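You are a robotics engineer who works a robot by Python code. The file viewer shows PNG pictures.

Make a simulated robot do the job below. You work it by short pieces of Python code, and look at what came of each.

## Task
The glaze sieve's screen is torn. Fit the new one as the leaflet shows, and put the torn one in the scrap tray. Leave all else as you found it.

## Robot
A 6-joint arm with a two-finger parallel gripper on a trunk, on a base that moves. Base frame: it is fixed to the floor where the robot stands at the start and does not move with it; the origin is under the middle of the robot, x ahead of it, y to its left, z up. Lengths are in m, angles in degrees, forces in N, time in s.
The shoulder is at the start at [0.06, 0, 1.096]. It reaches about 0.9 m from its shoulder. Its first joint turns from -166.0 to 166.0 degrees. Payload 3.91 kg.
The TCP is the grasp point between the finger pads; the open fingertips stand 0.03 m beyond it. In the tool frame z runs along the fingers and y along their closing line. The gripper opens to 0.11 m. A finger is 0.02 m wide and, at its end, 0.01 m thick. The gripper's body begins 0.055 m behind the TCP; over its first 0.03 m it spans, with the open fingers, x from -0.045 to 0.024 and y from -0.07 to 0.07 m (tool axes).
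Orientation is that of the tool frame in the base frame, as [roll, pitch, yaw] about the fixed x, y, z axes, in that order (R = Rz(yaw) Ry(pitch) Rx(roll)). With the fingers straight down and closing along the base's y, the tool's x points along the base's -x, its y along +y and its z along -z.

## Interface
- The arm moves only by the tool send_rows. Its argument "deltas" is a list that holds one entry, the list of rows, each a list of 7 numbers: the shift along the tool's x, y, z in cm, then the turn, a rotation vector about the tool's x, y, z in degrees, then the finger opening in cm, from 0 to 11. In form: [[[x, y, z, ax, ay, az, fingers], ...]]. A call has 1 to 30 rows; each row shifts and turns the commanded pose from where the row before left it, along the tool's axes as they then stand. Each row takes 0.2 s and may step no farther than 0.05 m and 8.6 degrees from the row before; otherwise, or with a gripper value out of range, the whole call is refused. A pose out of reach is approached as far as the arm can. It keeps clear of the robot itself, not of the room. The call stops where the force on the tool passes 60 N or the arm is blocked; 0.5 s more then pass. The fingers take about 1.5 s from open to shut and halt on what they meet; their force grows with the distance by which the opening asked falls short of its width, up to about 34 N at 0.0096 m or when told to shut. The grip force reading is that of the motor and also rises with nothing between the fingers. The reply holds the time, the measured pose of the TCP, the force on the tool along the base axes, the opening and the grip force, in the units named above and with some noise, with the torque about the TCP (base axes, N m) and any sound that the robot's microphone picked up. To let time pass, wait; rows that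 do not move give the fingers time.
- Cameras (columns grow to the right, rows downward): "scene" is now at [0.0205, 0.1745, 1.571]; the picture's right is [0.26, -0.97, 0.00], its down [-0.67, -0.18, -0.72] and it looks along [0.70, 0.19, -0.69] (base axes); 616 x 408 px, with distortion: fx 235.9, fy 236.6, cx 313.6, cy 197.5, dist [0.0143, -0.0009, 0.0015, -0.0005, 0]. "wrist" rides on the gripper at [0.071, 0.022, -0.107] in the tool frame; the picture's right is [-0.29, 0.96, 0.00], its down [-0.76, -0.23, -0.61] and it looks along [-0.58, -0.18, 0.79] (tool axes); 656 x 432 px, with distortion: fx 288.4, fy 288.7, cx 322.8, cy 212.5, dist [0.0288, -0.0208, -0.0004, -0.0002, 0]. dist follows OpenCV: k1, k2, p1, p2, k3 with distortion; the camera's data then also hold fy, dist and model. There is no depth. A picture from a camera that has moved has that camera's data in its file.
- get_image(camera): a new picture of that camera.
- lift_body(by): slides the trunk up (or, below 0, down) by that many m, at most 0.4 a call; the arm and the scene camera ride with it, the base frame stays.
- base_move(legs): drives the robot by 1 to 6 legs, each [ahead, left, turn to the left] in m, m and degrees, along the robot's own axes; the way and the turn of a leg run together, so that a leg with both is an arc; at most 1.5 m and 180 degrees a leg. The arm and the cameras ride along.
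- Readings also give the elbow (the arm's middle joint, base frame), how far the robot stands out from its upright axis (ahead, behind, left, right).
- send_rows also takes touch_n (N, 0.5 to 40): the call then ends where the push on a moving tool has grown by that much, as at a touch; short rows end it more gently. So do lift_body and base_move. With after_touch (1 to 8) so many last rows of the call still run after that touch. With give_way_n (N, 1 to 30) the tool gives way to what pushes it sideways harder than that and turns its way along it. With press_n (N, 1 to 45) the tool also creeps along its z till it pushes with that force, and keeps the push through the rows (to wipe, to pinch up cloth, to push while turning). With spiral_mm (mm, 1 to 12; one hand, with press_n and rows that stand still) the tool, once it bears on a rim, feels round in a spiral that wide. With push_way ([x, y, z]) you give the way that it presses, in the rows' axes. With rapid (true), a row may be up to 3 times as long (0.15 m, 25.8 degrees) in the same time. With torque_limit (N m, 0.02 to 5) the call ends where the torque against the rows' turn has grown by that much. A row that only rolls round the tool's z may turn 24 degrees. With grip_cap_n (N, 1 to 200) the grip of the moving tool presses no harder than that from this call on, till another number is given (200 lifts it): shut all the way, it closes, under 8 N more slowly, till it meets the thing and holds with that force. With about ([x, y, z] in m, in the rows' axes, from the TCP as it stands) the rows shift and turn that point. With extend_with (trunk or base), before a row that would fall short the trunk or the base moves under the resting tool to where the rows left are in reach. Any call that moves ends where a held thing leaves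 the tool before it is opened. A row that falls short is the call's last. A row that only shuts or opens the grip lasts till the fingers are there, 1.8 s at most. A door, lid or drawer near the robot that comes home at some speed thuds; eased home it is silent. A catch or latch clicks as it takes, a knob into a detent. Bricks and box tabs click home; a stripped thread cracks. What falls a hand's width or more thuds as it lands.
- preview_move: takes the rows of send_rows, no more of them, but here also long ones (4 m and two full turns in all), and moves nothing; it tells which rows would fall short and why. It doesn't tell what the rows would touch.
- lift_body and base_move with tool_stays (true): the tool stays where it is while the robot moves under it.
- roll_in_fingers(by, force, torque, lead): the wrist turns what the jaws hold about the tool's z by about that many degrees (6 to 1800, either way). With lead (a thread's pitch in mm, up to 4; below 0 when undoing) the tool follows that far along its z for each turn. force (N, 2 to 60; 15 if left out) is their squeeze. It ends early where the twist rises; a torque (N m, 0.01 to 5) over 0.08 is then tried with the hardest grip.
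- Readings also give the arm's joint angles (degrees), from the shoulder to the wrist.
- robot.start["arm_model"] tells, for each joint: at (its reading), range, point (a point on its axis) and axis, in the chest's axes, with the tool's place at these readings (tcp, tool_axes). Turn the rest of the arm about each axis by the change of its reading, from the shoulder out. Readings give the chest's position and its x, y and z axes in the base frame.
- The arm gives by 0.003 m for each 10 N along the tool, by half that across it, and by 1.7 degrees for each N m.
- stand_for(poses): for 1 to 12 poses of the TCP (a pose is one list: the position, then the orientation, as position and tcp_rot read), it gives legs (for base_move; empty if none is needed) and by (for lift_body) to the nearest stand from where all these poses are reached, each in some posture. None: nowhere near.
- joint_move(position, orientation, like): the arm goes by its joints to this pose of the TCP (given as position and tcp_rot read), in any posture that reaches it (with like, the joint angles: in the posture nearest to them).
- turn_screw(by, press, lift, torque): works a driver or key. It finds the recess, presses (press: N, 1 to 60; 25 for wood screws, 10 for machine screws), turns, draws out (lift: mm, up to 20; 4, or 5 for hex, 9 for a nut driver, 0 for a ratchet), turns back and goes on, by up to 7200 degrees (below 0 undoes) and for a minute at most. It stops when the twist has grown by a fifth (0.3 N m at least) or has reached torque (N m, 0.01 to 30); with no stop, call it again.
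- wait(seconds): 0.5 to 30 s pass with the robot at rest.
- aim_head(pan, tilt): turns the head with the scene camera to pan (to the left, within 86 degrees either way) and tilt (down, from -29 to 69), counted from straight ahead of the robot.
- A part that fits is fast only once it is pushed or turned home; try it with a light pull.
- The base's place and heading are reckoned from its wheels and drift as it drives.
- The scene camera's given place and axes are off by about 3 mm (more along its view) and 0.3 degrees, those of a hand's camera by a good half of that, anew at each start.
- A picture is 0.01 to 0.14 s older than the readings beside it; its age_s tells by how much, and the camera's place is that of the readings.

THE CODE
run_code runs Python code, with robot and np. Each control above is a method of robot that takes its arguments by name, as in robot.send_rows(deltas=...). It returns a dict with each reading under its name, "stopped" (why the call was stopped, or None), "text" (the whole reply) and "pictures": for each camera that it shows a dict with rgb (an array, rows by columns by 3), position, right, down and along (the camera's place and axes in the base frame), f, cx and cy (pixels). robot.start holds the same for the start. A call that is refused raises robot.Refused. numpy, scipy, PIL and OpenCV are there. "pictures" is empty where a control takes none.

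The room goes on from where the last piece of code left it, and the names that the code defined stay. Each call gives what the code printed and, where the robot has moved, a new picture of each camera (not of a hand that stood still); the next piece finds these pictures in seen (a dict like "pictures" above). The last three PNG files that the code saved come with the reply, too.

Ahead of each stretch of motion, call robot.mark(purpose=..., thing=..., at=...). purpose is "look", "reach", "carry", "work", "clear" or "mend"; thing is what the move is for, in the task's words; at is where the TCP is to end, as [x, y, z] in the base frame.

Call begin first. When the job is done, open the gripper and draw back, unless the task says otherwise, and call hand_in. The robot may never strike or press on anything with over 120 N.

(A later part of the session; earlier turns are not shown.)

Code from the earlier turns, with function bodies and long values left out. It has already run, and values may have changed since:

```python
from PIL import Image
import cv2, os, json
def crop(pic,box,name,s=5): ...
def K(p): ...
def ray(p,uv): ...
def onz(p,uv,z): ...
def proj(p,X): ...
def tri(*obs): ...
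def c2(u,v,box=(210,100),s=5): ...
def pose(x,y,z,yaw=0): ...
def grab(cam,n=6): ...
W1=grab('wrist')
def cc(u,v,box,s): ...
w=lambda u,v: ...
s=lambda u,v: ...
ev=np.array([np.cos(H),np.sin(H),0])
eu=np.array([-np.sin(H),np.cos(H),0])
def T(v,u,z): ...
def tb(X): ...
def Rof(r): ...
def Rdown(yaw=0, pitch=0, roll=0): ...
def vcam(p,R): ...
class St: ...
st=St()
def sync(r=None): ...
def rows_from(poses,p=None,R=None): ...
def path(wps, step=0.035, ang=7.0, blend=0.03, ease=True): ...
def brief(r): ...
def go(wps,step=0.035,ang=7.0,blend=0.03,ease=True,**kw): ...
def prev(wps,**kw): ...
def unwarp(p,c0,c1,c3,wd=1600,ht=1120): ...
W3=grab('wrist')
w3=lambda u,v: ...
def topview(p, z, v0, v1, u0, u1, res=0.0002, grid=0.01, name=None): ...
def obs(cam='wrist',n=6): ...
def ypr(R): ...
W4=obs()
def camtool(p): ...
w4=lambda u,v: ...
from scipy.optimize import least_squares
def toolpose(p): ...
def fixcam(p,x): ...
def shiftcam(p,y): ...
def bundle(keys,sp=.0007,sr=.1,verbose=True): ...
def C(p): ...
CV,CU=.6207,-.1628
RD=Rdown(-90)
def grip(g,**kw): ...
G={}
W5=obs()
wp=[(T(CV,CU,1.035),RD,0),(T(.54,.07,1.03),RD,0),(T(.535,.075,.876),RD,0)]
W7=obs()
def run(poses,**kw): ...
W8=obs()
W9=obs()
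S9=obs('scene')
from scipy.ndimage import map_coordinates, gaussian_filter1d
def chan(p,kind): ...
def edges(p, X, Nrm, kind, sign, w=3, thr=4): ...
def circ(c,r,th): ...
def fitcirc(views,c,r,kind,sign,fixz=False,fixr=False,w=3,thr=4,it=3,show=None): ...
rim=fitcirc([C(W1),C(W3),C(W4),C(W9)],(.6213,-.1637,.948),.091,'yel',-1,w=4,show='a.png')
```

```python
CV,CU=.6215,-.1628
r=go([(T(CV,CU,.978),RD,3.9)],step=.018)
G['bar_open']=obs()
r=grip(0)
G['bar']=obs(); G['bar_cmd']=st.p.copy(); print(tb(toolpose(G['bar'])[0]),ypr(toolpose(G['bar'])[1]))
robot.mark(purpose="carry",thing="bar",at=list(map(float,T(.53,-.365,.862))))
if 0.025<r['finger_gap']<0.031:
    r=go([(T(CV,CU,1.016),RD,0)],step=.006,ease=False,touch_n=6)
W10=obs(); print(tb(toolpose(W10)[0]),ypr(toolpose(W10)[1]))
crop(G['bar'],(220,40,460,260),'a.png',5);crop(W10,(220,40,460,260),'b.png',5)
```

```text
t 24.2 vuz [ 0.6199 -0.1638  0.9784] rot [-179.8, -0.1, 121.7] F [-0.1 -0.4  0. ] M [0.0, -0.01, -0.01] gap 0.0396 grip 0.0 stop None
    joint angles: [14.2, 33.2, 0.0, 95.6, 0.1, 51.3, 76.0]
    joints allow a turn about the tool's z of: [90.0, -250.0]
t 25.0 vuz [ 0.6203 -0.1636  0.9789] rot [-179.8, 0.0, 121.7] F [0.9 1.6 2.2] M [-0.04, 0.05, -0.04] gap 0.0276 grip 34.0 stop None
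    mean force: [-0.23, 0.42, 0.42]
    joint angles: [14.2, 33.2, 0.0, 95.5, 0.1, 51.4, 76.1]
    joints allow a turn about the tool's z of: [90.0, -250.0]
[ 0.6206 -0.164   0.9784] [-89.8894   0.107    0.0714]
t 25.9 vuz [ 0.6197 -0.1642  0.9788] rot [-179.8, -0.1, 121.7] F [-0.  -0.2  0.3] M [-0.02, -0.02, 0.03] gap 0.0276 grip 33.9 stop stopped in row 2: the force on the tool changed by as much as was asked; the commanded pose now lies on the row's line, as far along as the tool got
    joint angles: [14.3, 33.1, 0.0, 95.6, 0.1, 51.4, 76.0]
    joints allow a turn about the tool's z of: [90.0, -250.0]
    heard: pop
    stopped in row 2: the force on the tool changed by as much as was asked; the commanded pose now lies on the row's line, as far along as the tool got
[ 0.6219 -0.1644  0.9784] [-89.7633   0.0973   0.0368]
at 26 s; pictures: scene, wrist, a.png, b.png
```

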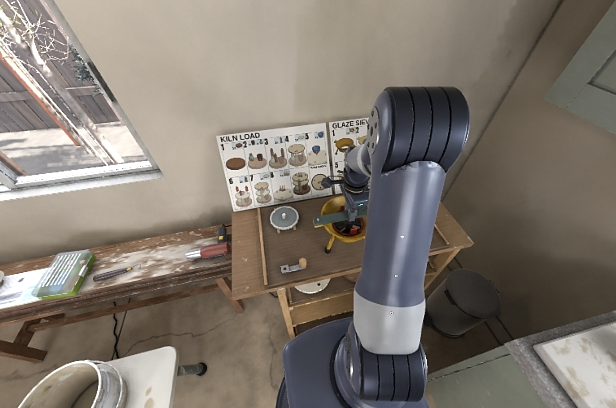

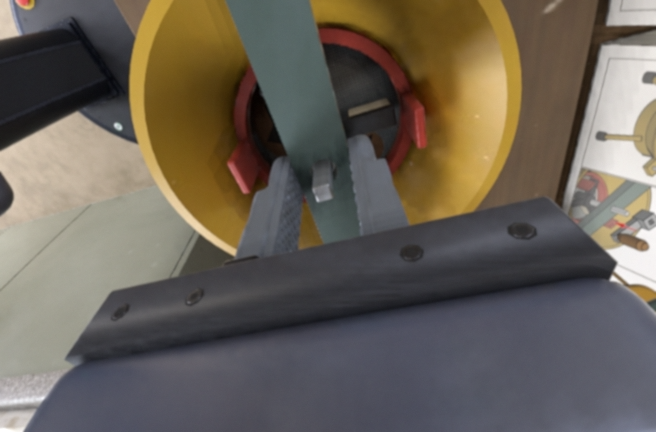

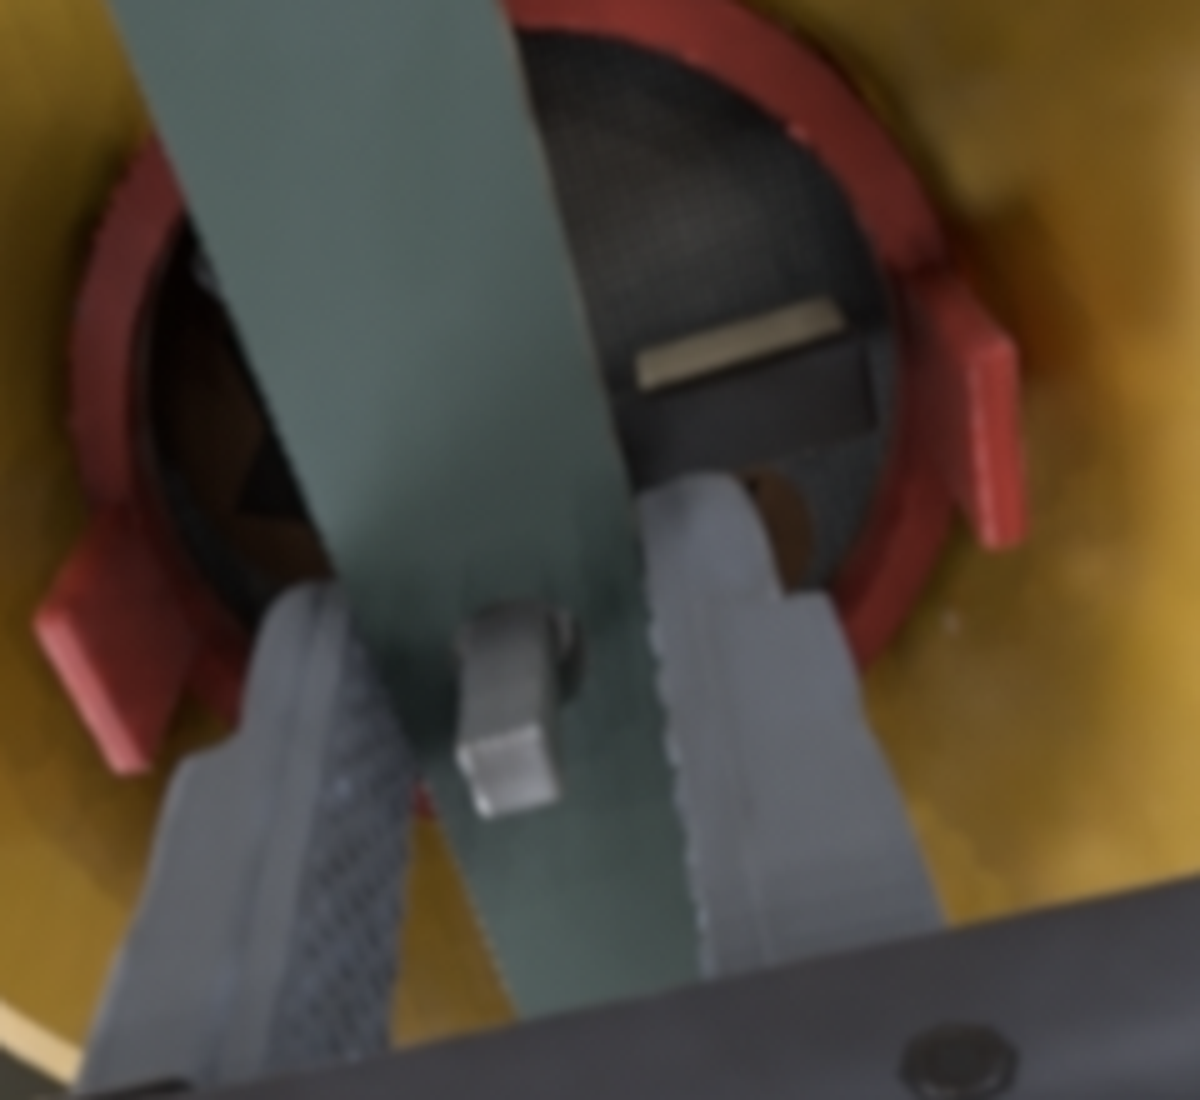

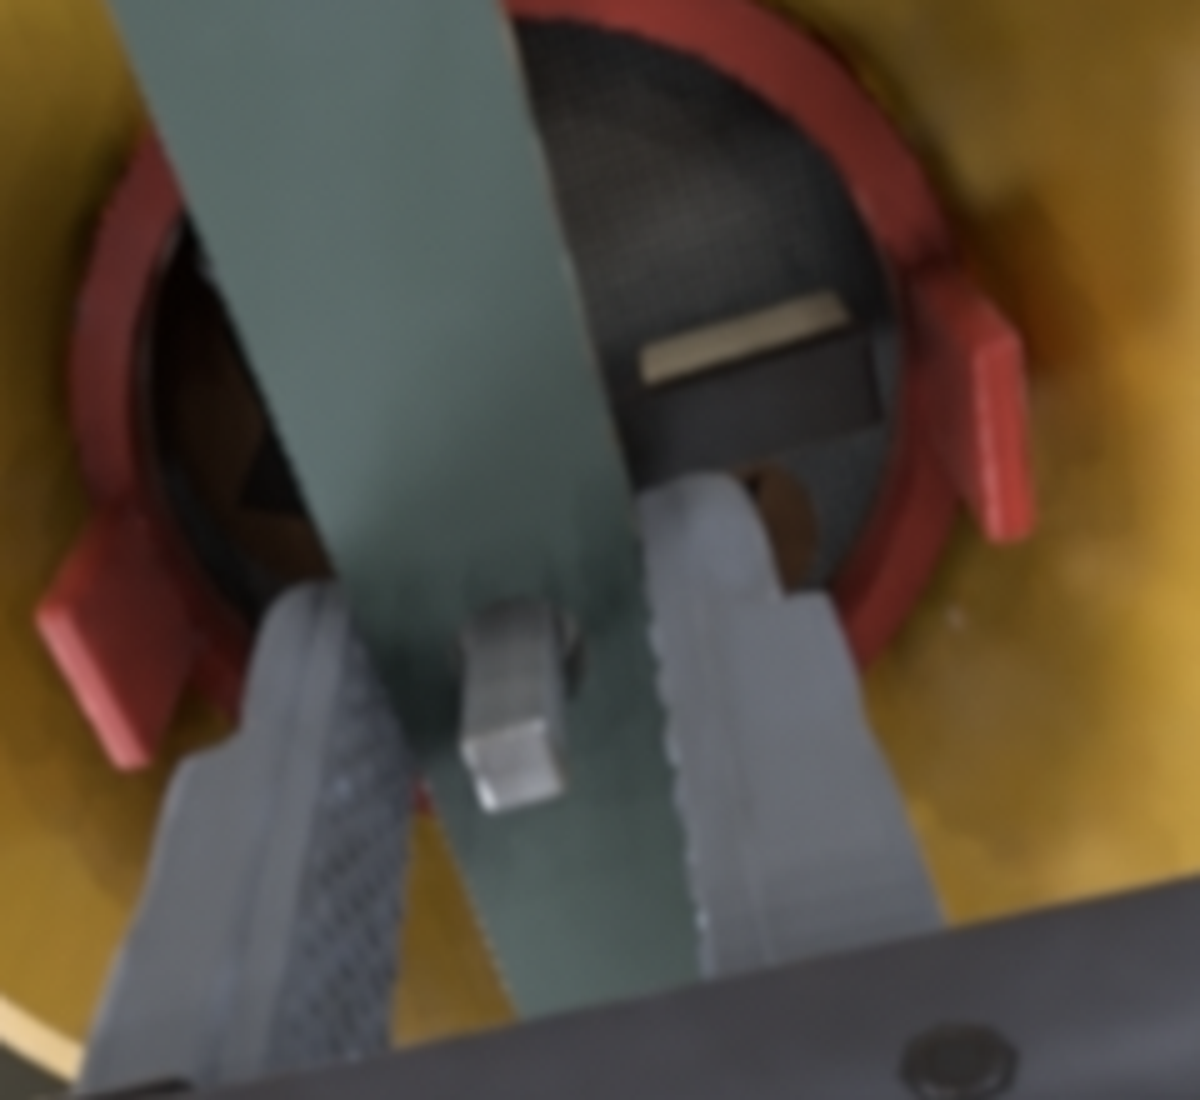

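```python
print(tb(st.p))
r=go([(T(CV,CU,1.016),RD,0)],step=.006,ease=False,touch_n=8)
W10=obs(); print(tb(toolpose(W10)[0]),ypr(toolpose(W10)[1]))
fitcirc([C(W10)],rim[:3],rim[3],'yel',-1,fixz=True)
crop(W10,(220,40,460,260),'b.png',5); S10=obs('scene'); crop(S10,(300,180,390,260),'c.png',10)
```

```text
[ 0.6215 -0.1628  0.9786]
t 27.8 vuz [ 0.6216 -0.164   1.0165] rot [-179.8, 0.0, 121.7] F [-0.6  0.4 -1.9] M [-0.03, 0.01, 0.01] gap 0.0276 grip 33.7 stop None
    joint angles: [14.2, 29.1, 0.0, 93.7, 0.0, 57.2, 76.1]
    joints allow a turn about the tool's z of: [90.0, -250.0]
[ 0.6208 -0.1624  1.0156] [-89.7493   0.1076   0.112 ]
circle [ 0.6207 -0.1624  0.9453  0.0953] n 98 inl 97 med 0.13
at 28 s; pictures: scene, wrist, b.png, c.png
```

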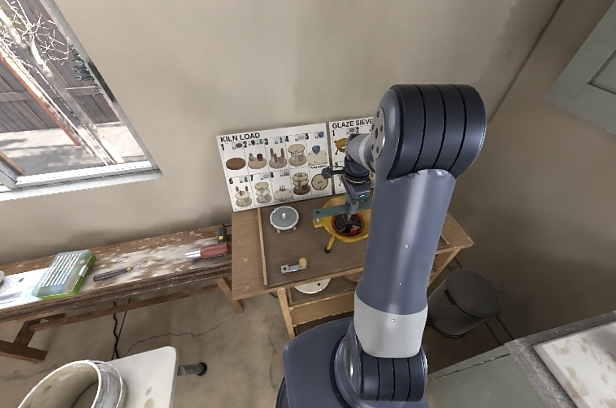

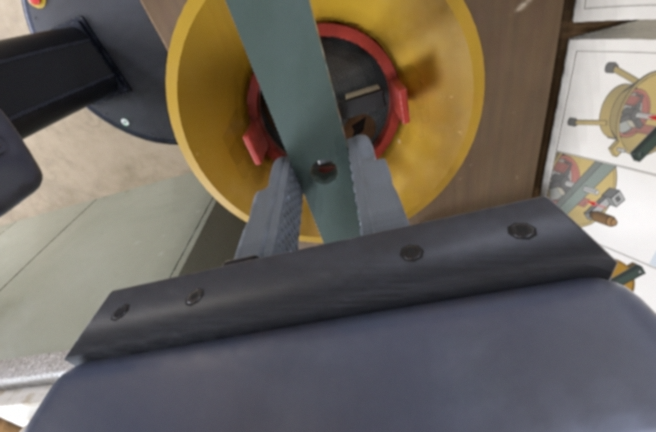

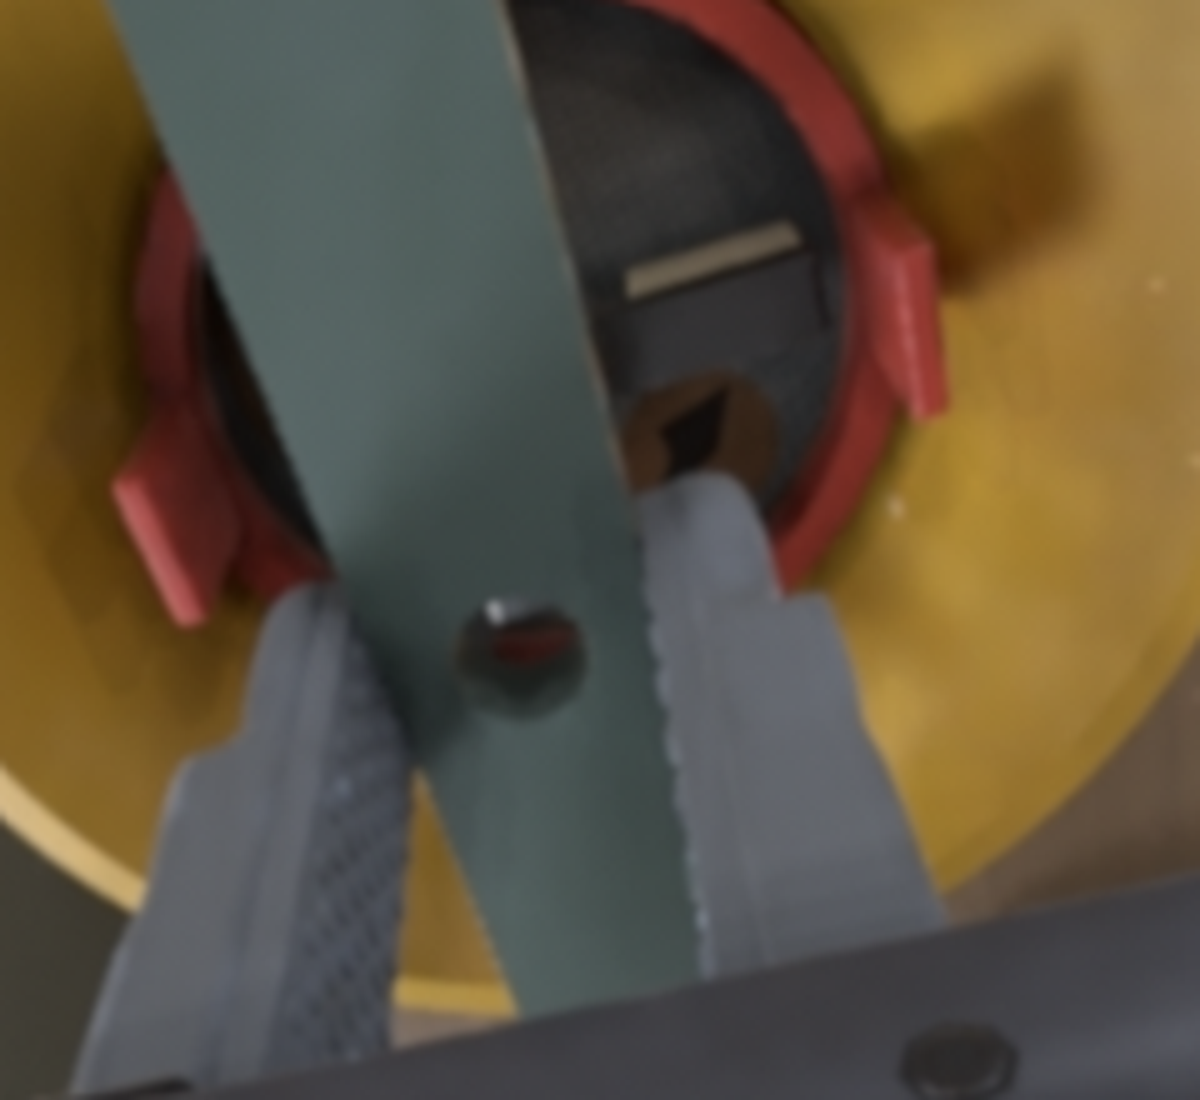

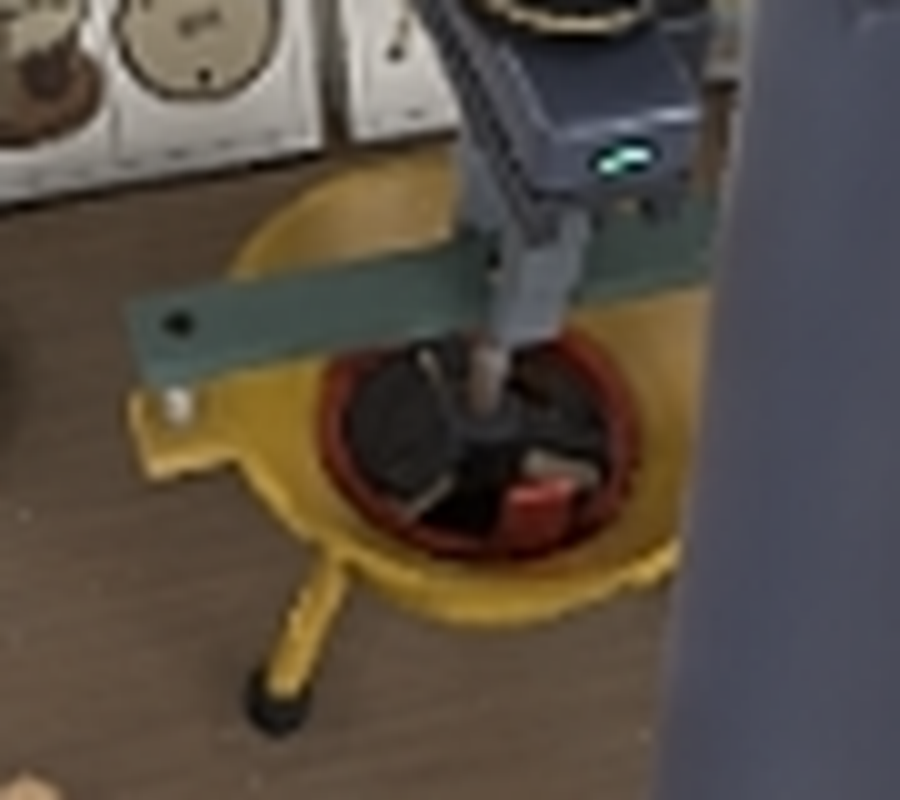

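```python
wp=[(T(CV-.005,CU-.005,1.035),RD,0),(T(.532,-.365,1.03),RD,0),(T(.532,-.365,.870),RD,0)]
prev(wp)
r=go(wp,step=.04,blend=.04)
W11=obs()
if not r['stopped']: r=go([(T(.532,-.365,.854),RD,0)],step=.003,ease=False,touch_n=3)
W12=obs(); print(tb(toolpose(W12)[0]),ypr(toolpose(W12)[1]),tb(st.p))
crop(W12,(220,40,460,260),'b.png',5)
```

```text
every row is in reach
t 31.0 vuz [ 0.5302 -0.3679  0.8715] rot [-179.8, -0.1, 121.7] F [ 0.3  0.4 -1.7] M [0.0, -0.03, 0.0] gap 0.0276 grip 34.4 stop None
    joint angles: [44.3, 48.4, 0.0, 93.5, 0.0, 38.1, 46.0]
    joints allow a turn about the tool's z of: [120.0, -220.0]
t 32.5 vuz [ 0.5308 -0.3657  0.8638] rot [-179.8, -0.1, 121.7] F [-0.2  1.4  0.2] M [0.05, 0.1, 0.02] gap 0.0276 grip 33.7 stop stopped in row 5: the force on the tool changed by as much as was asked; the commanded pose now lies on the row's line, as far along as the tool got
    joint angles: [44.1, 49.5, 0.0, 93.4, 0.0, 37.2, 46.1]
    joints allow a turn about the tool's z of: [120.0, -220.0]
    stopped in row 5: the force on the tool changed by as much as was asked; the commanded pose now lies on the row's line, as far along as the tool got
[ 0.5305 -0.3667  0.8629] [-89.8248   0.0803   0.0892] [ 0.532  -0.365   0.8633]
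at 33 s; pictures: scene, wrist, b.png
```

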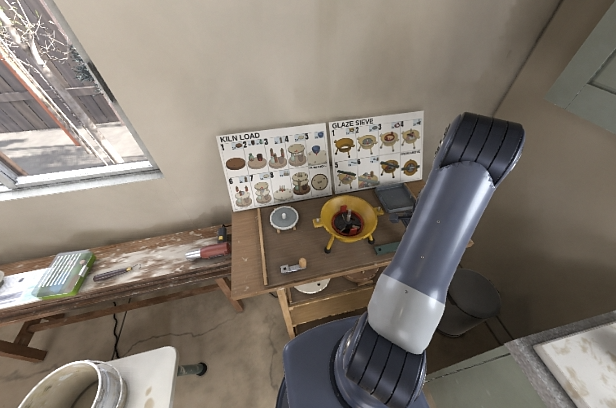

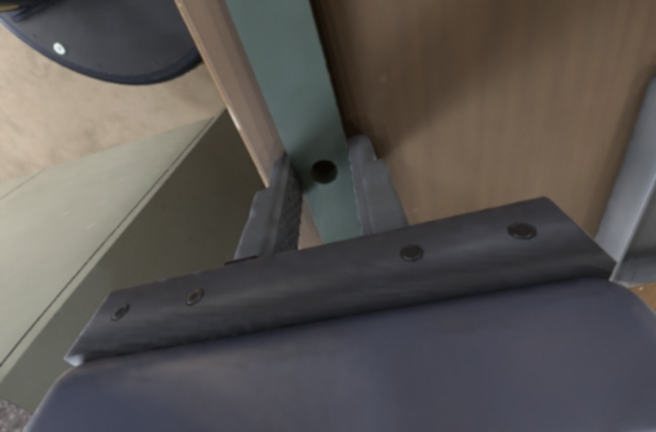

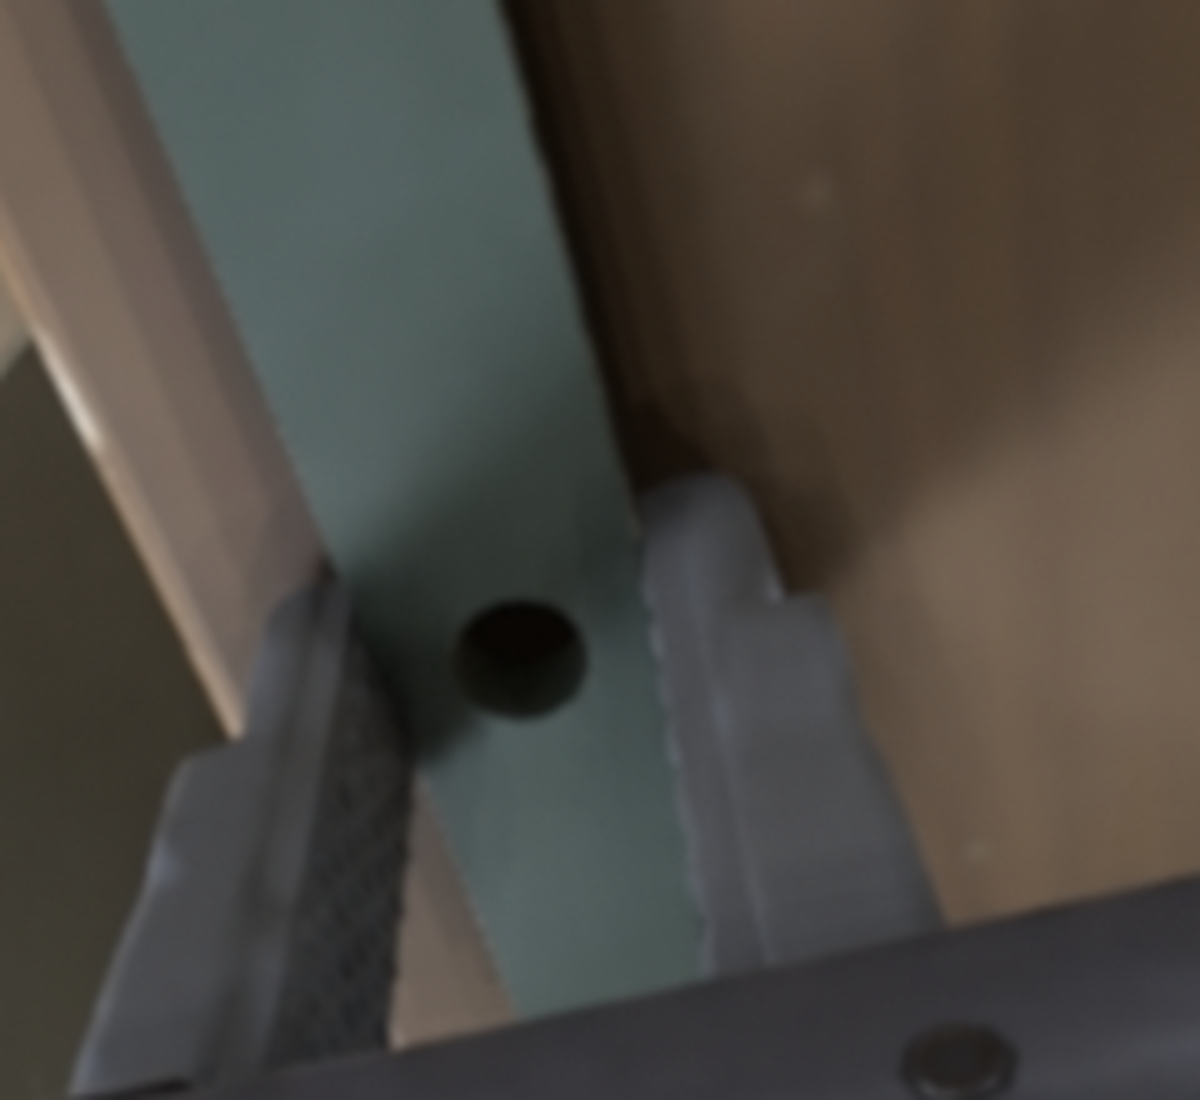

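```python
G['bar_put']=(st.p.copy(),W12)
robot.mark(purpose="clear",thing="bar",at=list(map(float,T(.532,-.365,.92))))
r=grip(4.0)
G['bar_rel']=obs()
robot.mark(purpose="reach",thing="brush",at=list(map(float,T(CV,CU,.991))))
r=go([(T(.532,-.365,.93),RD,4.0),(T(.54,-.35,1.04),RD,3.5),(T(CV,CU,1.045),RD,3.0),(T(CV,CU,1.025),RD,3.0)],step=.04,blend=.05)
W13=obs(); S13=obs('scene'); print(tb(toolpose(W13)[0]),ypr(toolpose(W13)[1]))
fitcirc([C(W13)],rim[:3],rim[3],'yel',-1,fixz=True)
def gam(p,g=.6):
    q=dict(p); q['rgb']=(255*(p['rgb']/255.)**g).astype(np.uint8); return q
crop(G['bar_rel'],(220,40,460,260),'a.png',3);crop(gam(W13),(220,0,440,200),'b.png',7)
```

```text
t 33.1 vuz [ 0.5317 -0.3672  0.8635] rot [179.7, 0.0, 121.7] F [0.8 0.4 0.7] M [0.0, 0.01, -0.01] gap 0.04 grip 0.0 stop None
    mean force: [0.08, -0.21, -0.31]
    joint angles: [44.2, 49.6, 0.0, 93.5, 0.5, 36.7, 45.7]
    joints allow a turn about the tool's z of: [120.0, -220.0]
t 36.5 vuz [ 0.6214 -0.1645  1.0256] rot [-180.0, 0.0, 121.7] F [-0.6 -0.7  0.6] M [-0.01, -0.03, 0.01] gap 0.0295 grip 0.0 stop None
    joint angles: [14.3, 28.3, 0.0, 93.0, 0.1, 58.7, 76.0]
    joints allow a turn about the tool's z of: [90.0, -240.0]
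[ 0.6212 -0.1648  1.0253] [-89.798   -0.061    0.0856]
circle [ 0.6209 -0.1644  0.9453  0.0956] n 104 inl 102 med 0.11
at 37 s; pictures: scene, wrist, a.png, b.png
```

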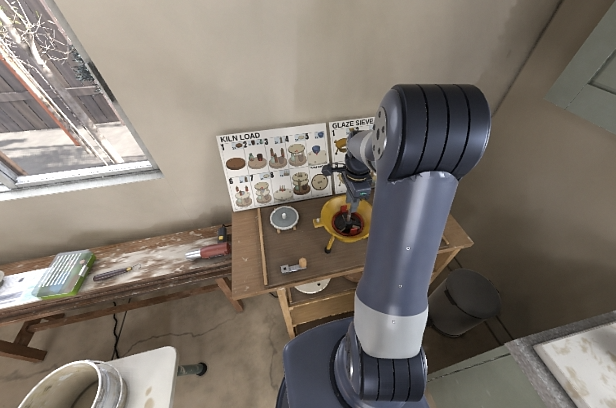

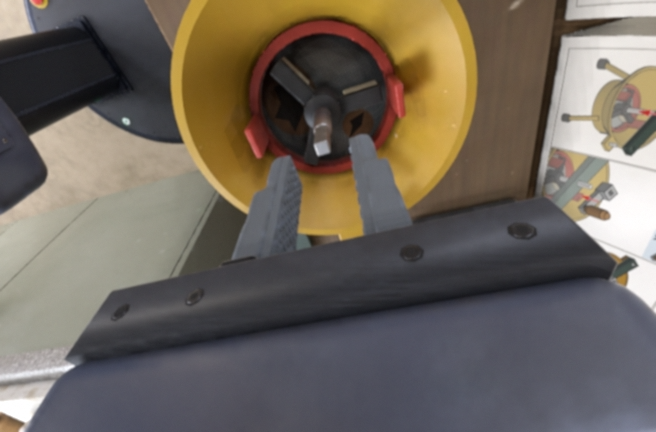

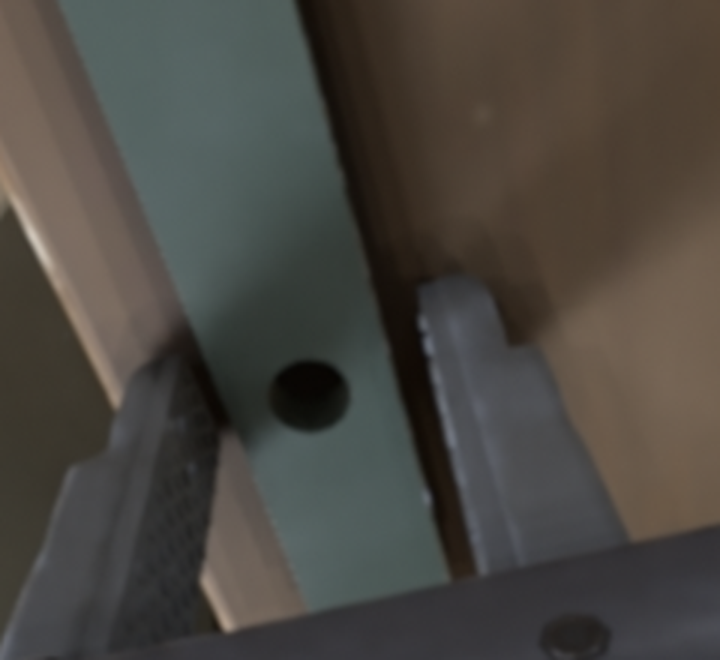

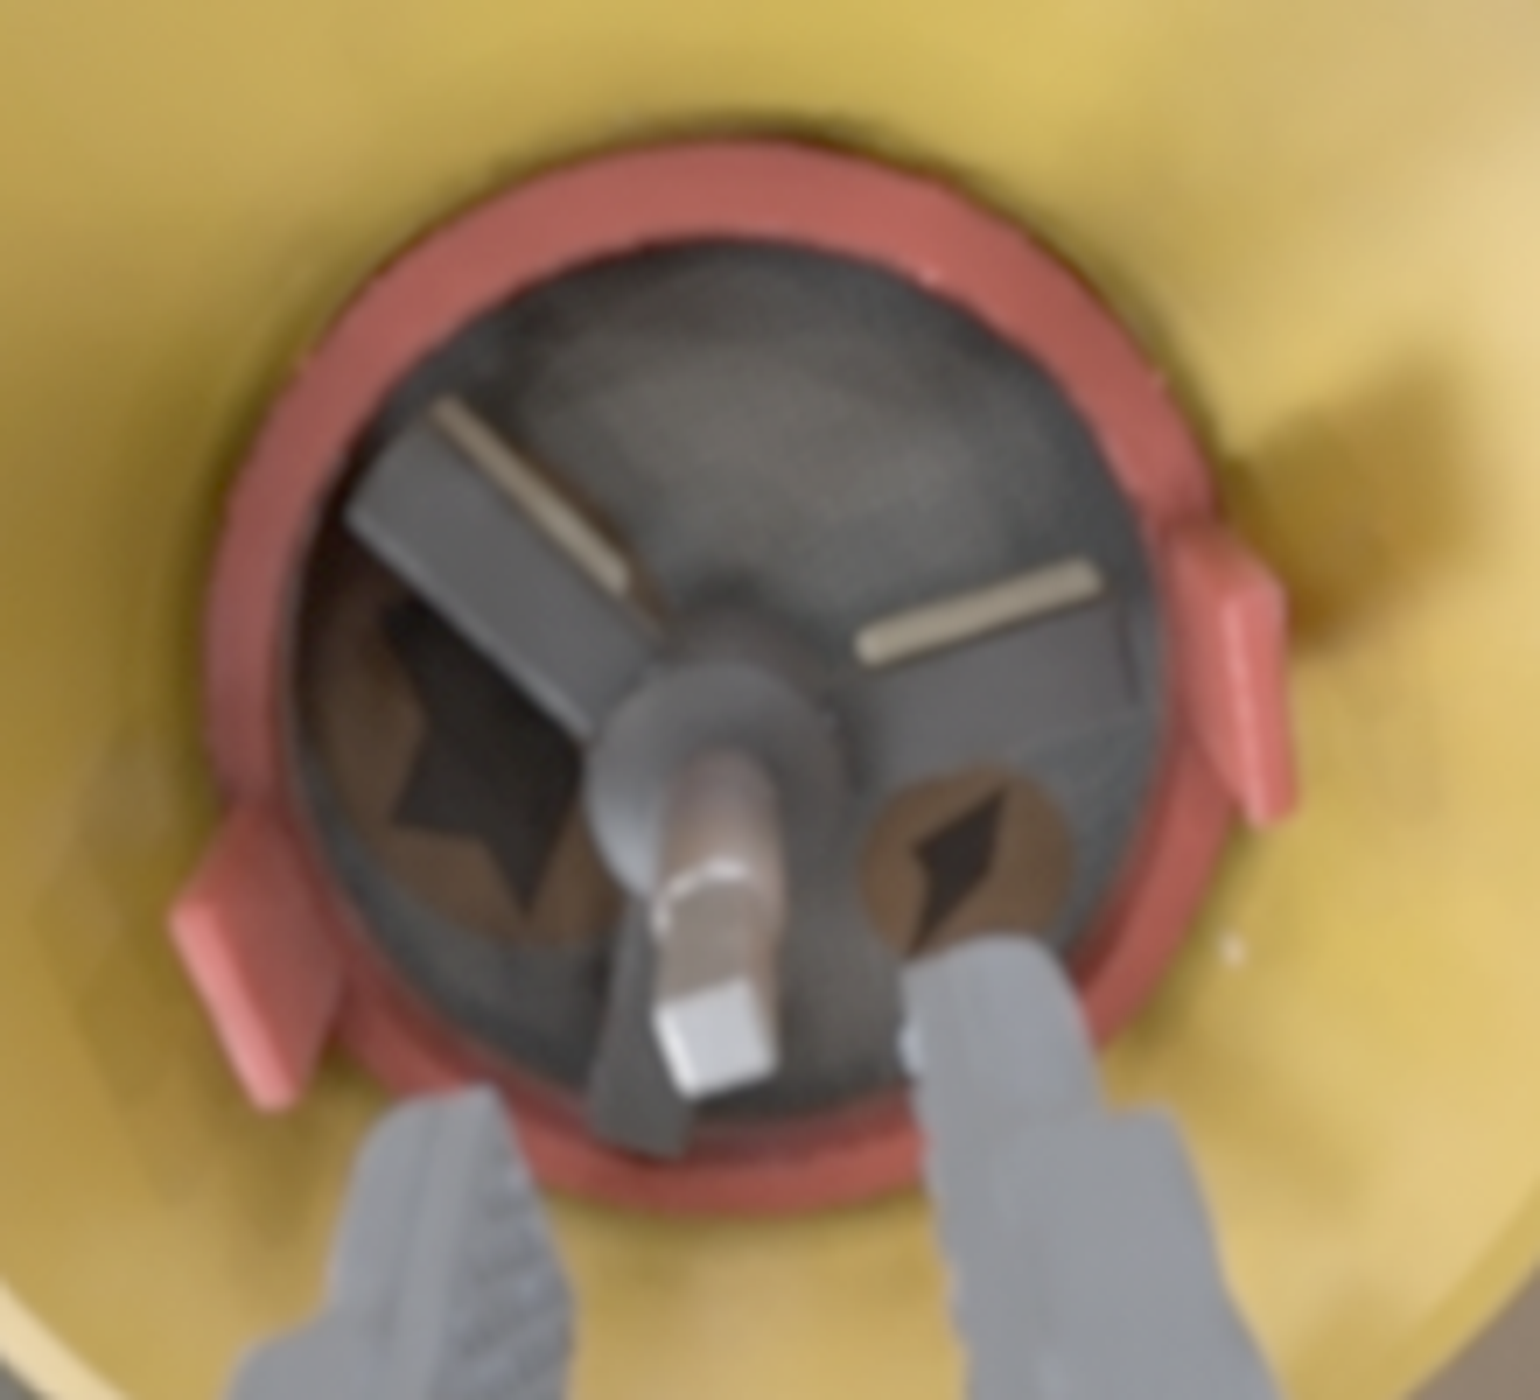

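```python
w13=lambda u,v:cc(u,v,(220,0),7)
c13=C(W13); tp=tb(toolpose(W13)[0])
for uv in [(655,1008),(742,980),(775,1066),(690,1100)]: print(tb(onz(c13,w13(*uv),.9768))-[tp[0],tp[1],0])
def zat(p,uv,u):
    o,d=ray(p,uv); k=(u-o@eu)/(d@eu); return tb(o+k*d)
print('shoulder',zat(c13,w13(700,885),tp[1]+.004),zat(c13,w13(700,865),tp[1]+.0055))
print('hub top',zat(c13,w13(718,790),tp[1]),'hub base',zat(c13,w13(725,600),tp[1]+.0125))
ringo=fitcirc([C(W1),C(W3),C(W4),C(W9),C(G['bar']),C(W13)],(.6213,-.1637,.905),.055,'red',-1,w=3,thr=3,show='a.png')
a=topview(c13,.939,.55,.69,-.23,-.10,res=.00012,grid=.01,name='b.png')
```

```text
[-0.0053  0.0041  0.9768]
[0.0022 0.0044 0.9768]
[ 0.0027 -0.0036  0.9768]
[-0.0049 -0.0045  0.9768]
shoulder [ 0.6195 -0.1608  0.9523] [ 0.62   -0.1593  0.9516]
hub top [ 0.6199 -0.1648  0.9156] hub base [ 0.6244 -0.1523  0.8929]
circle [ 0.6211 -0.1635  0.9106  0.0552] n 645 inl 421 med 0.48
at 37 s; pictures: a.png, b.png
```

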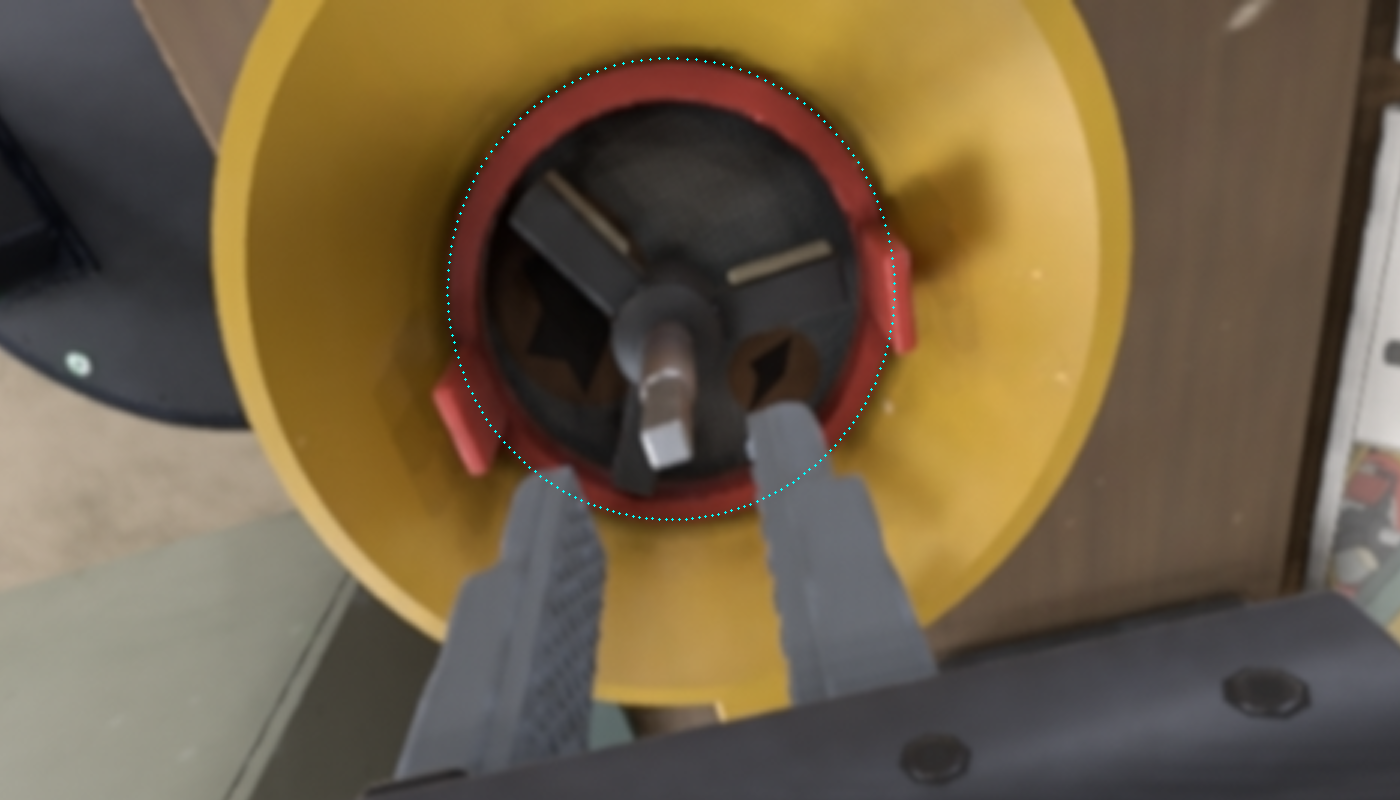

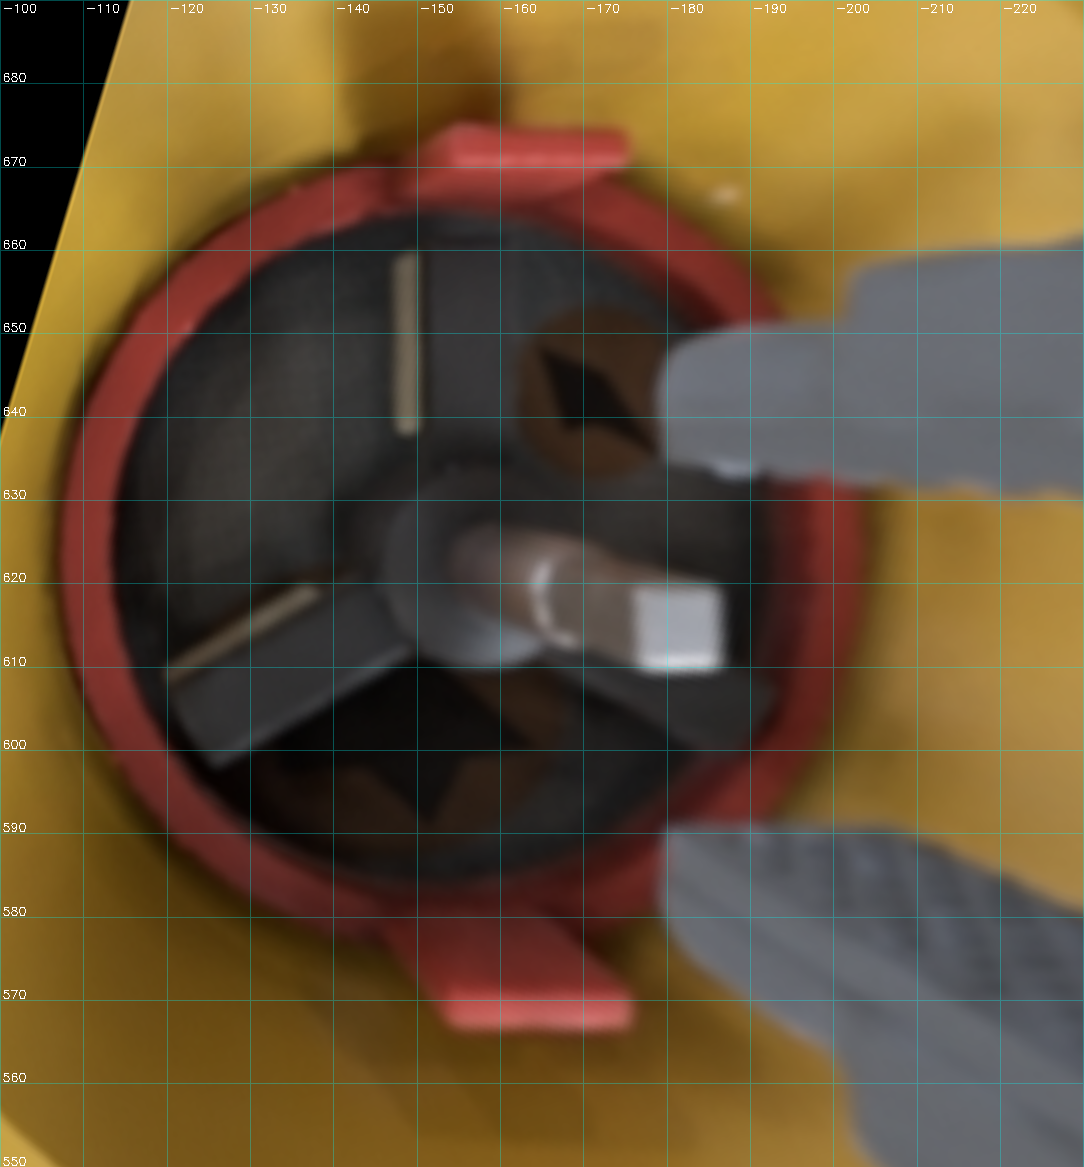

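```python
BV=CV-.001
r=go([(T(BV,CU,.988),RD,2.0)],step=.02)
r=grip(0)
G['brush']=obs(); G['brush_cmd']=st.p.copy(); print(tb(toolpose(G['brush'])[0]),ypr(toolpose(G['brush'])[1]))
robot.mark(purpose="carry",thing="brush",at=list(map(float,T(.615,-.42,.925))))
if 0.005<r['finger_gap']<0.010:
    r=go([(T(BV,CU,1.018),RD,0)],step=.006,ease=False,touch_n=8)
W14=obs(); print(tb(toolpose(W14)[0]),ypr(toolpose(W14)[1]))
crop(gam(G['brush']),(220,10,440,230),'a.png',5);crop(gam(W14),(220,10,440,230),'b.png',5)
```

```text
t 37.5 vuz [ 0.6222 -0.1636  0.9873] rot [-179.8, -0.1, 121.7] F [ 0.6 -0.   0.4] M [-0.01, 0.0, 0.03] gap 0.0202 grip 0.0 stop None
    joint angles: [14.1, 32.2, 0.0, 95.1, 0.1, 52.9, 76.2]
    joints allow a turn about the tool's z of: [90.0, -250.0]
t 38.0 vuz [ 0.6194 -0.1631  0.9889] rot [179.6, 0.1, 121.7] F [ 0.5 -0.3 -0.2] M [-0.01, -0.02, 0.04] gap 0.0075 grip 33.5 stop None
    mean force: [-0.01, 0.15, 0.03]
    joint angles: [14.2, 31.8, 0.0, 95.5, 0.0, 52.3, 76.1]
    joints allow a turn about the tool's z of: [90.0, -250.0]
[ 0.622  -0.164   0.9875] [-89.8582  -0.3817  -0.0478]
t 39.6 vuz [ 0.6191 -0.162   1.0172] rot [179.6, 0.1, 121.7] F [-0.1 -0.6 -0.6] M [-0.02, 0.0, -0.01] gap 0.0071 grip 34.4 stop None
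    joint angles: [14.1, 28.6, 0.0, 94.1, 0.0, 56.9, 76.2]
    joints allow a turn about the tool's z of: [90.0, -250.0]
[ 0.6195 -0.1629  1.0186] [-89.8232  -0.3025  -0.0862]
at 40 s; pictures: scene, wrist, a.png, b.png
```

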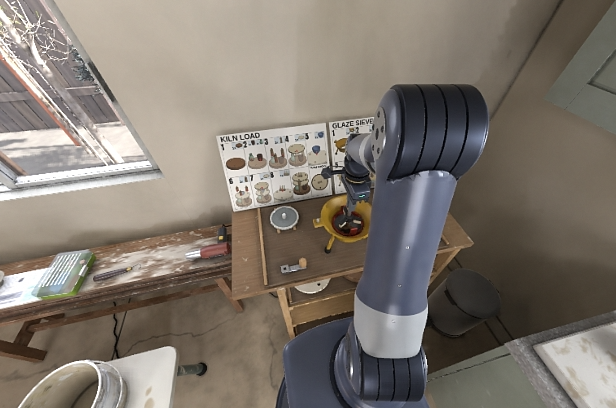

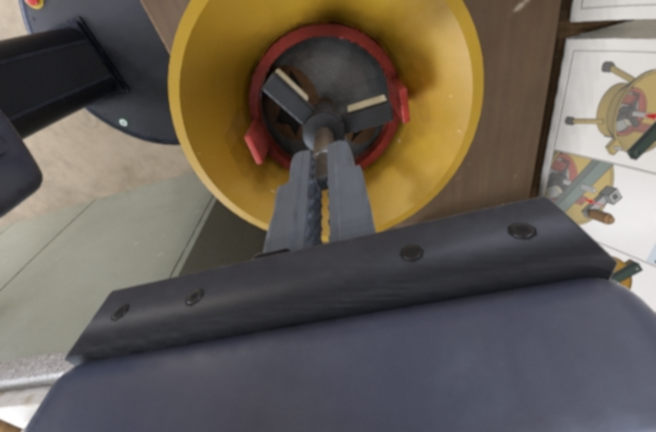

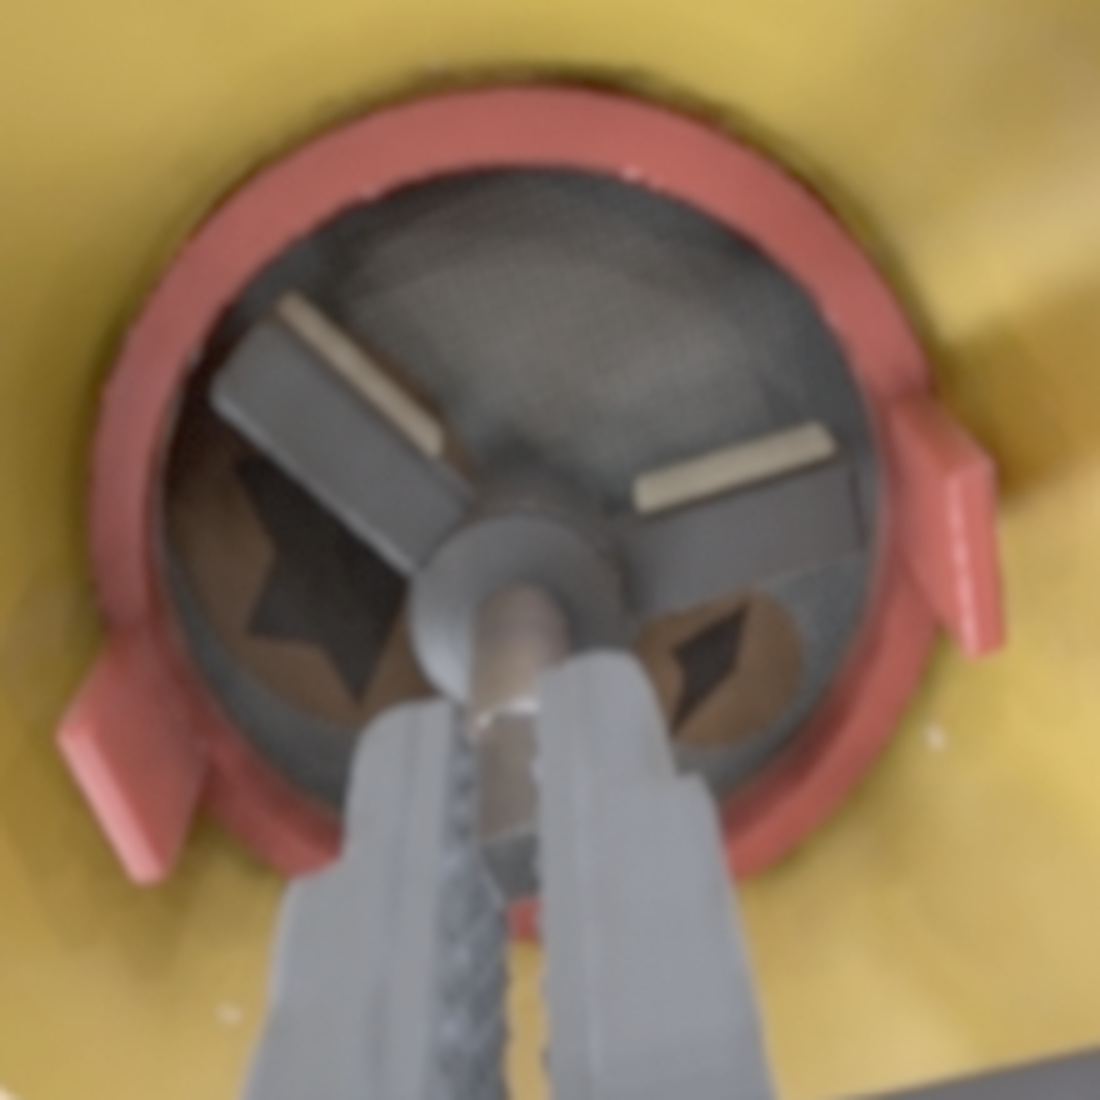

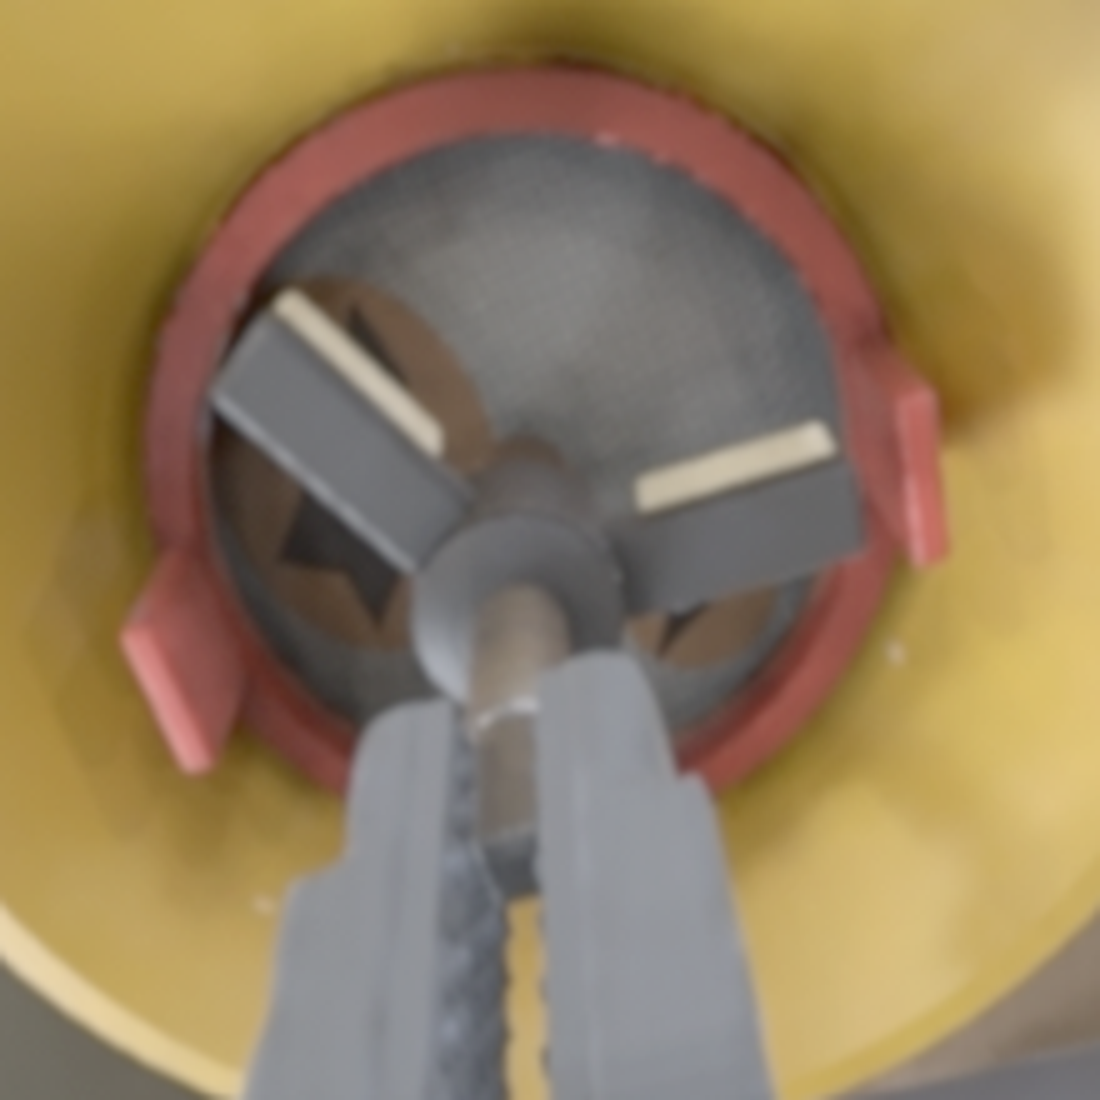

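```python
wp=[(T(BV,CU,1.09),RD,0),(T(.612,-.42,1.085),RD,0),(T(.612,-.42,.94),RD,0)]
prev(wp)
r=go(wp,step=.04,blend=.035)
W15=obs()
if not r['stopped']: r=go([(T(.612,-.42,.91),RD,0)],step=.003,ease=False,touch_n=3)
W16=obs(); S16=obs('scene'); print(tb(toolpose(W16)[0]),ypr(toolpose(W16)[1]),tb(st.p))
crop(gam(W16),(220,10,440,230),'b.png',5); crop(S16,(300,180,400,270),'c.png',10)
```

```text
every row is in reach
t 43.0 vuz [ 0.6106 -0.4208  0.9419] rot [179.6, 0.0, 121.7] F [-0.4  0.1 -0.3] M [-0.03, 0.0, -0.01] gap 0.0071 grip 34.1 stop None
    joint angles: [42.5, 50.4, 0.0, 71.8, 0.2, 57.5, 47.7]
    joints allow a turn about the tool's z of: [120.0, -220.0]
t 45.0 vuz [ 0.6114 -0.4213  0.9226] rot [179.6, 0.1, 121.7] F [-0.   0.9 -0.5] M [0.0, -0.01, 0.02] gap 0.0071 grip 34.1 stop stopped in row 8: the force on the tool changed by as much as was asked; the commanded pose now lies on the row's line, as far along as the tool got
    joint angles: [42.5, 52.3, 0.0, 71.9, 0.2, 55.5, 47.7]
    joints allow a turn about the tool's z of: [120.0, -220.0]
    stopped in row 8: the force on the tool changed by as much as was asked; the commanded pose now lies on the row's line, as far along as the tool got
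[ 0.6113 -0.4207  0.9235] [-89.7942  -0.2574   0.0043] [ 0.612 -0.42   0.923]
at 45 s; pictures: scene, wrist, b.png, c.png
```

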